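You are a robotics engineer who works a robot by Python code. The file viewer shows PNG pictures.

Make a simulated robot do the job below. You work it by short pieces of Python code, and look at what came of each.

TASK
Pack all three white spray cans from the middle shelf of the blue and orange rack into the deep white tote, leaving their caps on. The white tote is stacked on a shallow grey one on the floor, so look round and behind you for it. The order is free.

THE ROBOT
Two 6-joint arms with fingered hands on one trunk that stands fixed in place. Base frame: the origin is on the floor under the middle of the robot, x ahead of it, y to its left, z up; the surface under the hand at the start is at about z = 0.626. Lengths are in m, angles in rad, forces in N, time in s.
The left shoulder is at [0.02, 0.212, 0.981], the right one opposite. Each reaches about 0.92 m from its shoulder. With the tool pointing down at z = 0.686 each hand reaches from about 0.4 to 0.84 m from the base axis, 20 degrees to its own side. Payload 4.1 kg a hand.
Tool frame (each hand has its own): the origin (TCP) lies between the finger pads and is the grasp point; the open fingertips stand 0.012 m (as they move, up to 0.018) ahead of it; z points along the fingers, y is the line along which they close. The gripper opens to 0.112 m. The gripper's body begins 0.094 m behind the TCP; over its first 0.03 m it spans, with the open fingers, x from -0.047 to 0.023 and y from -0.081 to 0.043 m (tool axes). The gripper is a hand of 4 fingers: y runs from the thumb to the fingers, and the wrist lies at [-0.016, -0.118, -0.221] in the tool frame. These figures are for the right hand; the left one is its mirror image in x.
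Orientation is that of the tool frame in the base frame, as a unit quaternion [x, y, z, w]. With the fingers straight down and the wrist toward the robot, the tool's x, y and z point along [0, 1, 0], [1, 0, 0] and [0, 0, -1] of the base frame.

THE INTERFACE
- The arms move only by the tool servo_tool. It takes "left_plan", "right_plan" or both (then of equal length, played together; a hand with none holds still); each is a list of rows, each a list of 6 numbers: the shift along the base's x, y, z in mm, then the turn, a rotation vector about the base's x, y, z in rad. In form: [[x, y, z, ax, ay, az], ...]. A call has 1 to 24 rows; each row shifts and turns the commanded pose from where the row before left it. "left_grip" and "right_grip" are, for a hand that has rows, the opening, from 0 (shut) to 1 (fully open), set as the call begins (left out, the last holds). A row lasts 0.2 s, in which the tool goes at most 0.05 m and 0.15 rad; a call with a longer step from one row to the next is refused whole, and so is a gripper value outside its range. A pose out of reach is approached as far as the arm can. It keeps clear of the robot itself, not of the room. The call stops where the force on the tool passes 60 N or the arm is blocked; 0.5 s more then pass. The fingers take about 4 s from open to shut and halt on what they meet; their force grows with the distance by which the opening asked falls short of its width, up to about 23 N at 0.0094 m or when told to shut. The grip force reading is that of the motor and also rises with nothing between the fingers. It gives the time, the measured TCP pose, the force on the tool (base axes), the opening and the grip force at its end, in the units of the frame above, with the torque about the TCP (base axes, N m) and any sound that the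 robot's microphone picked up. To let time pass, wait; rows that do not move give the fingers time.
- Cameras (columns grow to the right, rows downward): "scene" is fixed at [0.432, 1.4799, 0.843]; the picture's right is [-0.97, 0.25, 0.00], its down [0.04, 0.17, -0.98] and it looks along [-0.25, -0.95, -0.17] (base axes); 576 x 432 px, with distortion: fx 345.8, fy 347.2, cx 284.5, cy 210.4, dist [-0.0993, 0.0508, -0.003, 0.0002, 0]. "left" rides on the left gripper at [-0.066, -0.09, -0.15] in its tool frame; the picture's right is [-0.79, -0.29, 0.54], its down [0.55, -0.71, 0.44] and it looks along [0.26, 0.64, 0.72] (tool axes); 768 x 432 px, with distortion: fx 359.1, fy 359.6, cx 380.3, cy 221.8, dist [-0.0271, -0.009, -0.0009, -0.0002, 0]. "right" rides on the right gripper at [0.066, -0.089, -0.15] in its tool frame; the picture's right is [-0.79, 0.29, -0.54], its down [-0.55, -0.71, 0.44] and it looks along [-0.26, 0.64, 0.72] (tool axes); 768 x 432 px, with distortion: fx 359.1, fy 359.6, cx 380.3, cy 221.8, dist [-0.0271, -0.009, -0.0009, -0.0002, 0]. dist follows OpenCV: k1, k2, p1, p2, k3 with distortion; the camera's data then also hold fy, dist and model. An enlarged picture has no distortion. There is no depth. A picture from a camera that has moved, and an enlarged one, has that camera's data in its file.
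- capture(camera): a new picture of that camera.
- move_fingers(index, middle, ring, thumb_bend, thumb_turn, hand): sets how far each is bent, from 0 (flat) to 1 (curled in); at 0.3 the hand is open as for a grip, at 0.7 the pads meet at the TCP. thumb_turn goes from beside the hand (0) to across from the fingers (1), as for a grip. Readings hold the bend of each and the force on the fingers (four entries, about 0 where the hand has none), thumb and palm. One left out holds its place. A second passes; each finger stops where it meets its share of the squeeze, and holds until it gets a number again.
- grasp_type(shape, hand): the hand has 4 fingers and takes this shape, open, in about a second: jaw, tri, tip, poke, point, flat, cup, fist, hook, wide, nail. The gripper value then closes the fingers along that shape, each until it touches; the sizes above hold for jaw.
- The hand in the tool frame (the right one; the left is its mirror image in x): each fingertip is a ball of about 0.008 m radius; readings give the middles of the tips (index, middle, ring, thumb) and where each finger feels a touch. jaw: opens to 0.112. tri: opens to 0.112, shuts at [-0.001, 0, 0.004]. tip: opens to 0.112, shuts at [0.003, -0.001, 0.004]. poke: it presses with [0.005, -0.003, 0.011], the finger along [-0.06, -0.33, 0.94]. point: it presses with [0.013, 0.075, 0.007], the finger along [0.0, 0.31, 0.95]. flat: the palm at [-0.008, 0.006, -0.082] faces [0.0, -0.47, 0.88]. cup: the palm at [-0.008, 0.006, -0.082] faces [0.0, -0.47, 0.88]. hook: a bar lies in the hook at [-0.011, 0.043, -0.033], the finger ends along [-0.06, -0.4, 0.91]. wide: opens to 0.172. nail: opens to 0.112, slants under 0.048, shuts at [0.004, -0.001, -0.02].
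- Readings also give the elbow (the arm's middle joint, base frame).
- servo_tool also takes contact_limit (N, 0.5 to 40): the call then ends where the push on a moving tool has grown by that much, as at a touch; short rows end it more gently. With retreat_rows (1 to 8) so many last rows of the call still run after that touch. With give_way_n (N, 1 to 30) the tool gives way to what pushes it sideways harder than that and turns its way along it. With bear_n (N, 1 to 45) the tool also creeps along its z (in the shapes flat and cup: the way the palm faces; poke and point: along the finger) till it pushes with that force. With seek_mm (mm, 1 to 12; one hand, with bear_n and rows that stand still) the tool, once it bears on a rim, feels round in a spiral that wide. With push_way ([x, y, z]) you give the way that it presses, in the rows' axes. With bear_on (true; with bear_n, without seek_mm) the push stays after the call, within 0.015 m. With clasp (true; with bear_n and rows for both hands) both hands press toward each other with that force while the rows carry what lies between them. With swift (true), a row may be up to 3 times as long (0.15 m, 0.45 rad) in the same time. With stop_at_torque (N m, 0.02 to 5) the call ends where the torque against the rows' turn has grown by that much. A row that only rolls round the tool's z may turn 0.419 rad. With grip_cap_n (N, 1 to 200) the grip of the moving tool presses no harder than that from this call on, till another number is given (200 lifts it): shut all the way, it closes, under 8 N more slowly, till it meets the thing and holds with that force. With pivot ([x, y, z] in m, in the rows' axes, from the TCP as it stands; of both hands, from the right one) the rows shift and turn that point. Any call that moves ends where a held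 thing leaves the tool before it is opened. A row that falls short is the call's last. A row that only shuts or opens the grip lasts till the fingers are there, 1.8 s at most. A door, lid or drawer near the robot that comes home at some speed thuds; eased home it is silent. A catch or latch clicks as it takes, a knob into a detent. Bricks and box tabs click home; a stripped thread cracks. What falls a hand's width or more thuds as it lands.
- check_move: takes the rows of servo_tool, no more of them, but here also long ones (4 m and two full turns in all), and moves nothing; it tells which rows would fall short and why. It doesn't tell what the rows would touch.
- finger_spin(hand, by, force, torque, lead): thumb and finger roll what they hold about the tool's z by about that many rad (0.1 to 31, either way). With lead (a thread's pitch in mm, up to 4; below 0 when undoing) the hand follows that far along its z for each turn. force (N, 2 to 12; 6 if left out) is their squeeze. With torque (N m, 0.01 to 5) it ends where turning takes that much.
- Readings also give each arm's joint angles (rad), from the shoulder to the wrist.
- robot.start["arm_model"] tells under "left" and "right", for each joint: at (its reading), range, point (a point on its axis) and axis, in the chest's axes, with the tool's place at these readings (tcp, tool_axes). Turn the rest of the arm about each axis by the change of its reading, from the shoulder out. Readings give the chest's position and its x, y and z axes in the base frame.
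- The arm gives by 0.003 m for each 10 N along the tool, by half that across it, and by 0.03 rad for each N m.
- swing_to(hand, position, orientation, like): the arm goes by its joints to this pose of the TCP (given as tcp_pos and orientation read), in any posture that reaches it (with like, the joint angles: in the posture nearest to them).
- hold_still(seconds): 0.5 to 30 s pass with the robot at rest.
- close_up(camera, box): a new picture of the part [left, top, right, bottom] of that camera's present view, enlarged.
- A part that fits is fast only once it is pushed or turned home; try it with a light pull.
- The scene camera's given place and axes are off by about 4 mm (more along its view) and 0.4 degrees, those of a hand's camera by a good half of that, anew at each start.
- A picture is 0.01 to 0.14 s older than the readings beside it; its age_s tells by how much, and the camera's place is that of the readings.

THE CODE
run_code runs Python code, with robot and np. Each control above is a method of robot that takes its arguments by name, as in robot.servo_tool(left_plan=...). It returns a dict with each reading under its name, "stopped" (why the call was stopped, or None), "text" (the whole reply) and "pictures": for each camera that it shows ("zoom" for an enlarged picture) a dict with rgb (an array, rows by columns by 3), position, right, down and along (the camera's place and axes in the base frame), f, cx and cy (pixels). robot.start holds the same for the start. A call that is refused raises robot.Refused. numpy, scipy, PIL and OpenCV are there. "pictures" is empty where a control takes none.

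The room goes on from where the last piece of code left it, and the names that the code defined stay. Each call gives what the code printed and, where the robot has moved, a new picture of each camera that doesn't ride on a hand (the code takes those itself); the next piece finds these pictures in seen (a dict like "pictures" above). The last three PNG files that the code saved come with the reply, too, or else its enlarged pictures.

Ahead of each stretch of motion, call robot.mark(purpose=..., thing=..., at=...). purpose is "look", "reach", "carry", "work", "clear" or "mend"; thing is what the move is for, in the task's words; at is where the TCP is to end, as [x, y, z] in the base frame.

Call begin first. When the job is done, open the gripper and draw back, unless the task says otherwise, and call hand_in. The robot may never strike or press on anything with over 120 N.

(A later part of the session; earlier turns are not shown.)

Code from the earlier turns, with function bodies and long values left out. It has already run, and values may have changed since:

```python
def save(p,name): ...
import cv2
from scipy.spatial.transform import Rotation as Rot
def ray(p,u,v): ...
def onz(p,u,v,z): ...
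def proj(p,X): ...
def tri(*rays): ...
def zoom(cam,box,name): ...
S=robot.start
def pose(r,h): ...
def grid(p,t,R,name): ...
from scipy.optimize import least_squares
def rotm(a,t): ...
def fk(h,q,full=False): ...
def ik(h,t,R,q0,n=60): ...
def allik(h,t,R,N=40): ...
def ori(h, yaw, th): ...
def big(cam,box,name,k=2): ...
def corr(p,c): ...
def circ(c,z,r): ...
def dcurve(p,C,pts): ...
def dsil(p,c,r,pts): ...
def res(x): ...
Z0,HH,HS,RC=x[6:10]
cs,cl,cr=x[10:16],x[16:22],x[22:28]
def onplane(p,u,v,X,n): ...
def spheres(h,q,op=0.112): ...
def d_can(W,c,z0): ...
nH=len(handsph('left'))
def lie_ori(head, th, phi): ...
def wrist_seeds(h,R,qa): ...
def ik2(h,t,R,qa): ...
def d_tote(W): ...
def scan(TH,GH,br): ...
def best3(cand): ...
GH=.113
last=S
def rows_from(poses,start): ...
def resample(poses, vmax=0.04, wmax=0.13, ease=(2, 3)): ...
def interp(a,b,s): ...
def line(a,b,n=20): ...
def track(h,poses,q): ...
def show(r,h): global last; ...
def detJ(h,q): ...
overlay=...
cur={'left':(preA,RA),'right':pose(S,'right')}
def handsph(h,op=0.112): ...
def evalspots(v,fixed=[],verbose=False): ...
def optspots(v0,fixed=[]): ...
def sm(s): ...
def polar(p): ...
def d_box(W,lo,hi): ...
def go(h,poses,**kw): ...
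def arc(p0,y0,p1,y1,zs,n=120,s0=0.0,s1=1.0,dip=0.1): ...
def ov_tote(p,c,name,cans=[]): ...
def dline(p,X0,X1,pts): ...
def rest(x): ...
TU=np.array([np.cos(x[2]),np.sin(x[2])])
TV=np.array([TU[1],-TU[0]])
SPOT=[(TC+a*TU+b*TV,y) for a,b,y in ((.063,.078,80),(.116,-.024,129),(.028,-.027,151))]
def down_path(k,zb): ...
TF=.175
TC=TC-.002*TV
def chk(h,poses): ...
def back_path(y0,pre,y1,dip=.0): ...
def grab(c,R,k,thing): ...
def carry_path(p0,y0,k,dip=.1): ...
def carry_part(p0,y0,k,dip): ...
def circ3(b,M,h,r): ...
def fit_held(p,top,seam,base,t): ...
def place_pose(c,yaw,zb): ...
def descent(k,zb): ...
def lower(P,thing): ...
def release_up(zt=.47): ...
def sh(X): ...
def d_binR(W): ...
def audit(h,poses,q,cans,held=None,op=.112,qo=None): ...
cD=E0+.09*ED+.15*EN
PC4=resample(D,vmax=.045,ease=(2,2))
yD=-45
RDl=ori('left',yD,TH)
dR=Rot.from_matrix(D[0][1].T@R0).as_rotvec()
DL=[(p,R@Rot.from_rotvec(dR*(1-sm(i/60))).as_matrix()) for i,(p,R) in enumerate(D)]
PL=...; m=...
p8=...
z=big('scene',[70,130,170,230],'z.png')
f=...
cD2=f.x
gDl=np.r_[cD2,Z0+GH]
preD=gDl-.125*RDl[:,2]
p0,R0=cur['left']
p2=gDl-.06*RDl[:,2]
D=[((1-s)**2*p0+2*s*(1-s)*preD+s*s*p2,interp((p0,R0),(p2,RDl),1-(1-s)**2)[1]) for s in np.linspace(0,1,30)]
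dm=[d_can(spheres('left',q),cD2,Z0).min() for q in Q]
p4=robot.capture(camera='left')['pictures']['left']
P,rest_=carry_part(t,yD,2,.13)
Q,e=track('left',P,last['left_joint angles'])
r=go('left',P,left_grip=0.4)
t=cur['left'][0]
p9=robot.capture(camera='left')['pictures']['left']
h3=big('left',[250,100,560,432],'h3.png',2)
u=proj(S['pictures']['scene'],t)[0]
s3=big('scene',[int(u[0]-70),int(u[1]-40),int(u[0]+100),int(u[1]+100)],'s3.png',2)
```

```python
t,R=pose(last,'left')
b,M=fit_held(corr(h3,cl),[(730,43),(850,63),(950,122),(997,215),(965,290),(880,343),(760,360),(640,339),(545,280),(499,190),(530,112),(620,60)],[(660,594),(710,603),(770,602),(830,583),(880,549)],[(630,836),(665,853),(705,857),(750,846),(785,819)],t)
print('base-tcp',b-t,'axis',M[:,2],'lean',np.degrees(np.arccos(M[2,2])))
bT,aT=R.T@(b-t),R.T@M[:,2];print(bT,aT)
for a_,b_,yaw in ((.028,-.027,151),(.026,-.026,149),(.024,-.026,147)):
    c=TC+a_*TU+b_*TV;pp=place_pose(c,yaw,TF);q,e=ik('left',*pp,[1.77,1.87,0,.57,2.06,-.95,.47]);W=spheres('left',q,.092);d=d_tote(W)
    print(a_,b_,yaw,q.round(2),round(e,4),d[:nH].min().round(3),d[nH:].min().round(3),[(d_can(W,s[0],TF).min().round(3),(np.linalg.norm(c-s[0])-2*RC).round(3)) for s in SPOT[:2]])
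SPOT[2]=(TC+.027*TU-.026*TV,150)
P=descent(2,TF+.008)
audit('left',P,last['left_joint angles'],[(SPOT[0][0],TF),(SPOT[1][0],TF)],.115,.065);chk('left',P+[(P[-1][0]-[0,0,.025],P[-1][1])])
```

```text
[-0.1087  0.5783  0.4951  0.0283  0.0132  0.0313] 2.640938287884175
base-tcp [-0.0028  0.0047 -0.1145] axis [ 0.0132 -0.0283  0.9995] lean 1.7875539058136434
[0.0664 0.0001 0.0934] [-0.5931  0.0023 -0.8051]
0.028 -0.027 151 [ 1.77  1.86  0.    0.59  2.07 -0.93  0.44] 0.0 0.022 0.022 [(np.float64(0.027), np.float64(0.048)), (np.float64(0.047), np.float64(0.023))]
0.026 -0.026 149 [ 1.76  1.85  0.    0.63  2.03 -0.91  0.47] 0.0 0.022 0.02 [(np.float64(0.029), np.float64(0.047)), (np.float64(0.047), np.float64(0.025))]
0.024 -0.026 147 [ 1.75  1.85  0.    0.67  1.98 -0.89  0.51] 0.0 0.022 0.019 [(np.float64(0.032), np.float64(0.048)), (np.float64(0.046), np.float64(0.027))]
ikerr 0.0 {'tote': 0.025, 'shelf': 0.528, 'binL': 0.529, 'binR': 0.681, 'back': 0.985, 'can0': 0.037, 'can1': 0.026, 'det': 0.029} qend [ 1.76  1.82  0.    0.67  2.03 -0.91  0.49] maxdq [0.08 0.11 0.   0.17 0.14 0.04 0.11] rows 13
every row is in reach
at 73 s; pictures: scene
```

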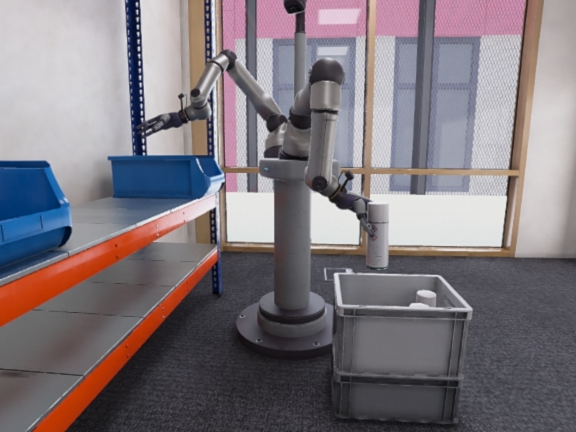

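```python
lower(P,'third white spray can')
p6=robot.capture(camera='left')['pictures']['left'];ov_tote(p6,cl,'o.png',[(SPOT[2][0],TF)])
z=big('scene',[320,200,490,340],'z.png');ov_tote(z,cs,'z.png')
```

```text
every row is in reach
stopped: None t 76.0
   left_tcp_pos [-0.235, 0.526, 0.2983]
   left_orientation [0.918, -0.245, -0.301, -0.078]
   left_wrist_force [-0.2, -0.3, -3.0]
   left_wrist_torque [-0.02, 0.02, 0.01]
   left_opening 0.055
   left_grip_force 23.3
   left_bend [0.5, 0.49, 0.55, 0.51, 1.0]
   left_finger forces [12.9, 7.4, 0.8, 0.0, 21.2, 0.1]
   left_fingertips [[-0.0088, 0.0356, 0.0053], [0.0103, 0.037, 0.004], [0.0306, 0.0299, 0.0005], [0.0, -0.039, 0.0032]]
   left_touch [[-0.008, 0.0303, 0.0043], [0.0098, 0.0321, 0.0046], [0.0267, 0.0241, 0.0035], [-0.0002, -0.0323, 0.0038]]
   left_joint angles [1.766, 1.831, 0.0, 0.656, 2.039, -0.915, 0.475]
   left joints allow a turn about the tool's z of [4.887, -1.047]
stopped: stopped in row 5 (left hand): the force on the tool changed by as much as was asked; the commanded pose now lies on the row's line, as far along as the tool got t 77.6
   left_tcp_pos [-0.2353, 0.5254, 0.2881]
   left_orientation [0.919, -0.245, -0.3, -0.078]
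   left_wrist_force [0.3, 0.5, -4.2]
   left_wrist_torque [0.0, 0.0, -0.01]
   left_opening 0.0547
   left_grip_force 23.0
   left_bend [0.5, 0.49, 0.54, 0.54, 1.0]
   left_finger forces [13.2, 8.7, 0.8, 0.0, 22.7, 0.1]
   left_fingertips [[-0.0088, 0.0356, 0.0053], [0.0103, 0.037, 0.004], [0.0306, 0.0299, 0.0005], [-0.0007, -0.0377, 0.0025]]
   left_touch [[-0.0078, 0.0321, 0.0022], [0.0105, 0.0312, 0.0053], [0.0266, 0.0244, 0.0033], [-0.0003, -0.0325, 0.0031]]
   left_joint angles [1.768, 1.874, 0.0, 0.576, 2.061, -0.93, 0.435]
   left joints allow a turn about the tool's z of [1.047, -1.047]
   stopped in row 5 (left hand) the force on the tool changed by as much as was asked; the commanded pose now lies on the row's line, as far along as the tool got
at 78 s; pictures: scene, o.png, z.png
```

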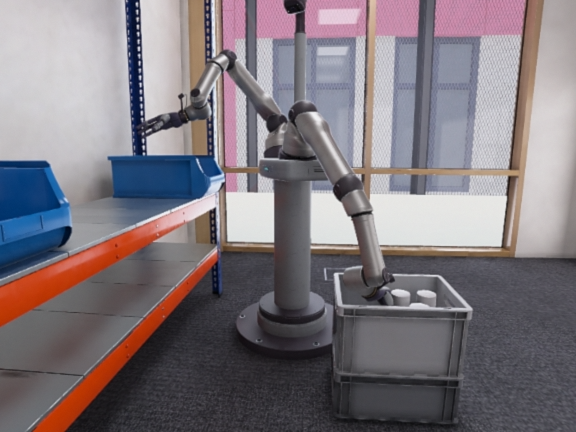

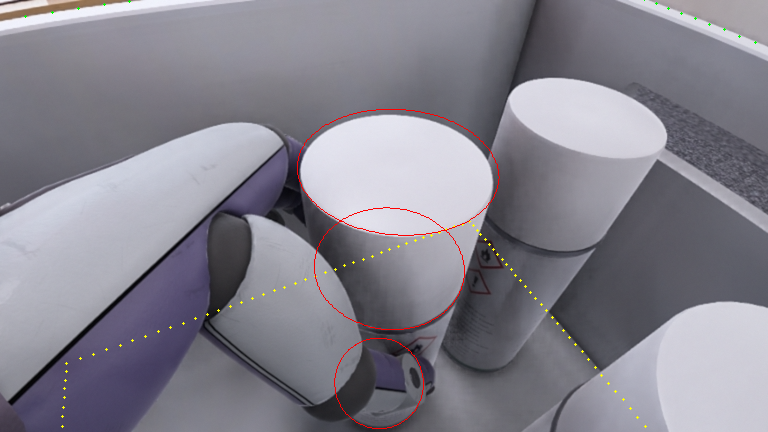

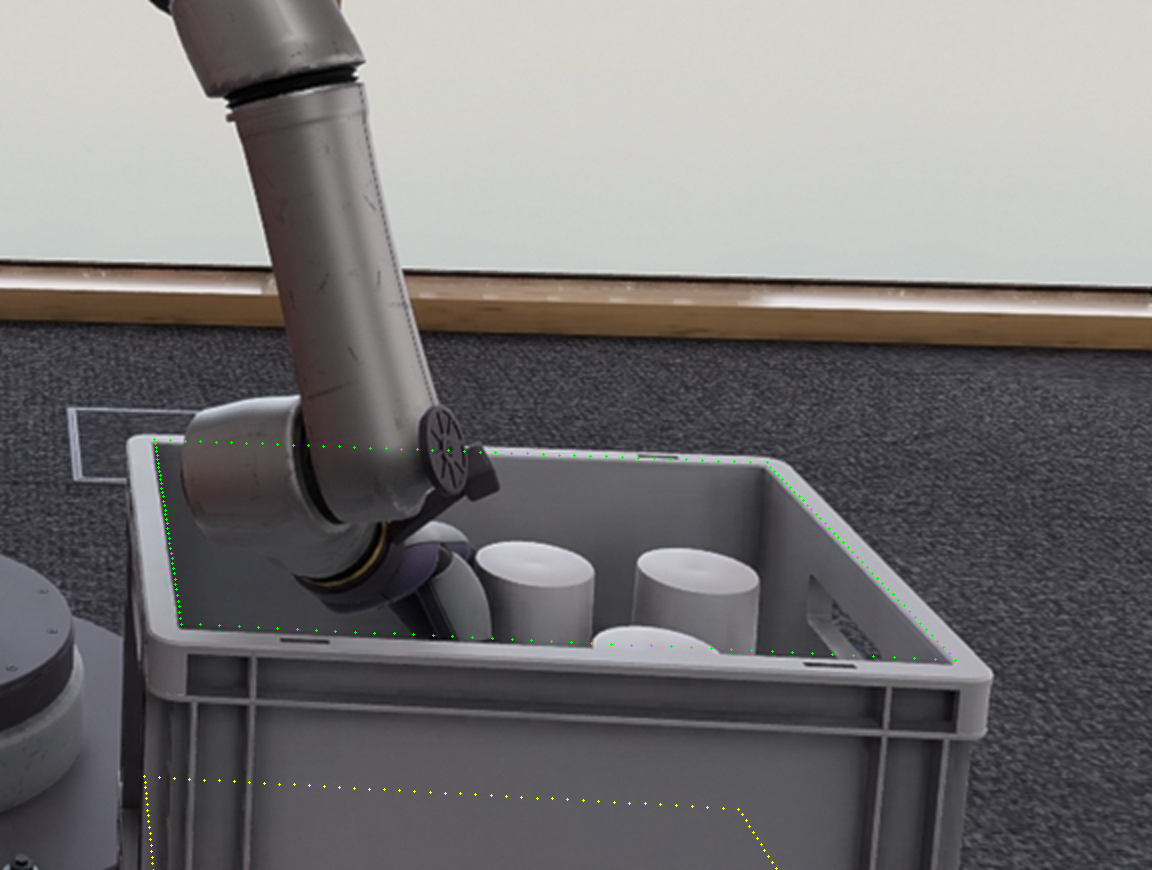

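```python
release_up(.62)
p7=robot.capture(camera='left')['pictures']['left'];save(p7,'o.png')
z=big('scene',[320,200,490,340],'z.png');im=z['rgb'].copy()
for s in SPOT:cv2.polylines(im,[proj(corr(z,cs),circ(s[0],TF+HH,RC)).round().astype(np.int32)],False,(255,0,0),1)
z['rgb']=im;ov_tote(z,cs,'z.png')
z2=big('scene',[0,100,240,300],'z2.png',1)
```

```text
stopped: None t 79.1
   left_tcp_pos [-0.2355, 0.5257, 0.2879]
   left_orientation [0.918, -0.246, -0.301, -0.079]
   left_wrist_force [0.0, 0.4, 0.6]
   left_mean force [-0.19, 0.03, -0.56]
   left_wrist_torque [-0.02, 0.02, 0.02]
   left_opening 0.0908
   left_grip_force 0.0
   left_bend [0.38, 0.38, 0.38, 0.38, 0.98]
   left_finger forces [0.0, 0.1, 0.0, 0.0, 0.0, 0.0]
   left_fingertips [[-0.011, 0.0525, 0.0048], [0.0113, 0.0534, 0.0048], [0.033, 0.0518, 0.0008], [-0.0002, -0.0534, 0.0031]]
   left_joint angles [1.768, 1.878, 0.0, 0.571, 2.063, -0.932, 0.431]
   left joints allow a turn about the tool's z of [1.047, -1.047]
stopped: None t 81.6
   left_tcp_pos [-0.2291, 0.5245, 0.6194]
   left_orientation [0.918, -0.246, -0.3, -0.079]
   left_wrist_force [-1.3, -0.2, -0.3]
   left_wrist_torque [0.03, -0.05, 0.02]
   left_opening 0.0904
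   left_grip_force 0.0
   left_bend [0.38, 0.38, 0.38, 0.38, 0.98]
   left_finger forces [0.0, 0.0, 0.0, 0.0, 0.0, 0.0]
   left_fingertips [[-0.011, 0.0525, 0.0048], [0.0113, 0.0534, 0.0048], [0.0325, 0.0531, 0.0005], [0.0001, -0.0522, 0.0031]]
   left_joint angles [1.777, 0.89, 0.0, 1.873, 1.808, -0.813, 0.813]
   left joints allow a turn about the tool's z of [4.887, -1.047]
at 82 s; pictures: scene, o.png, z.png, z2.png
```

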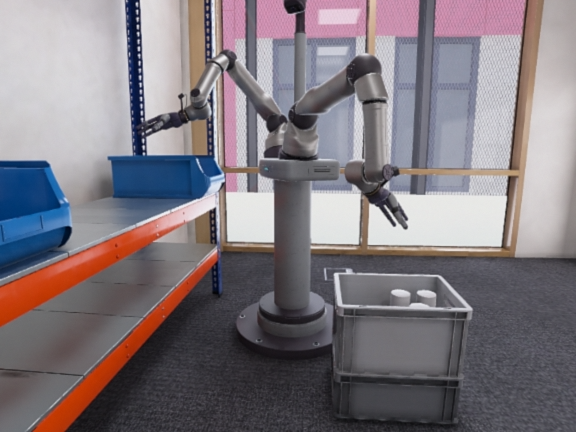

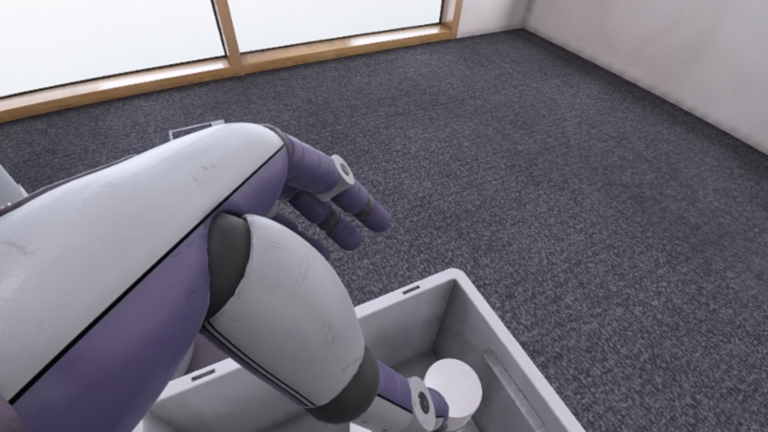

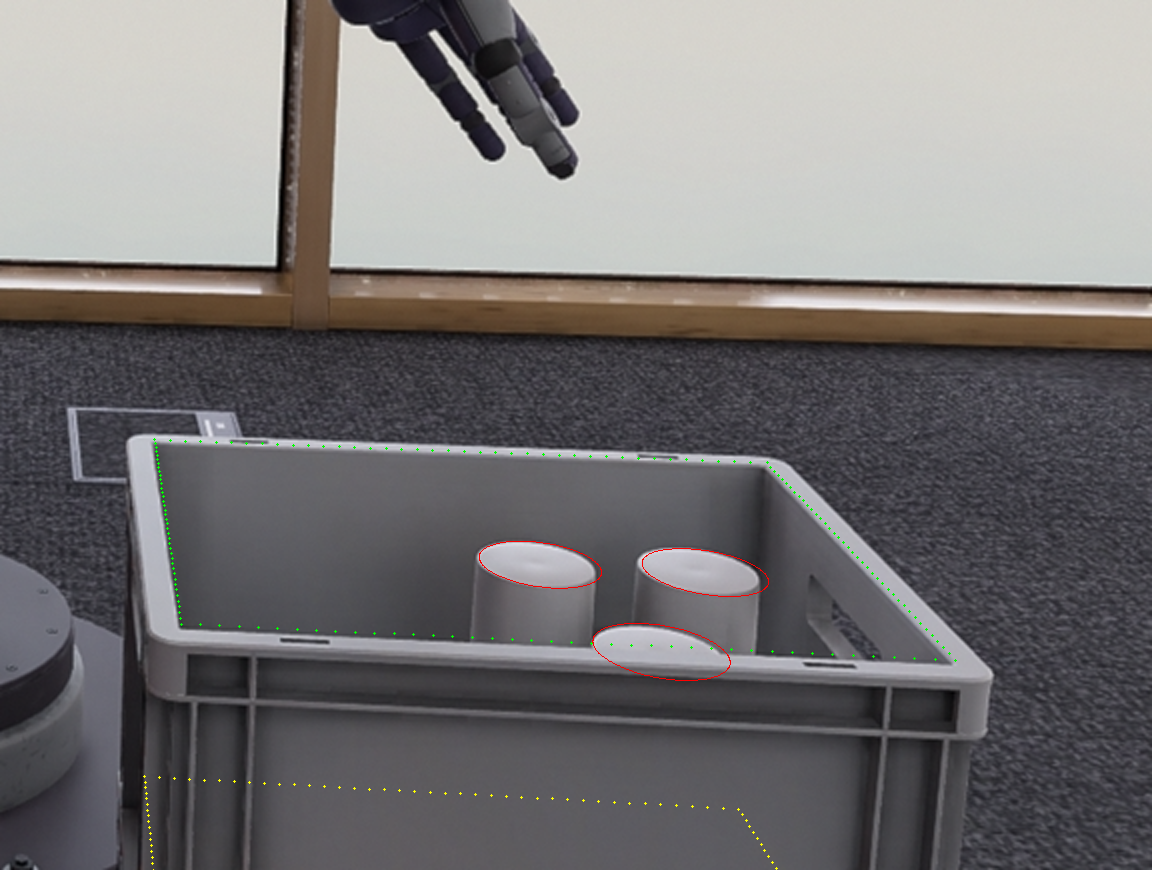

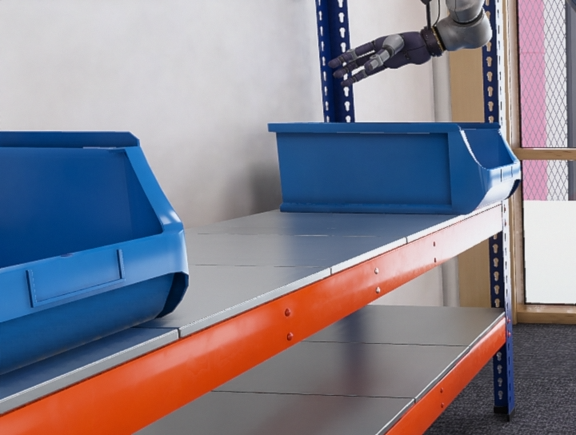

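Request:
hand_in()

```text
Handed in.
```

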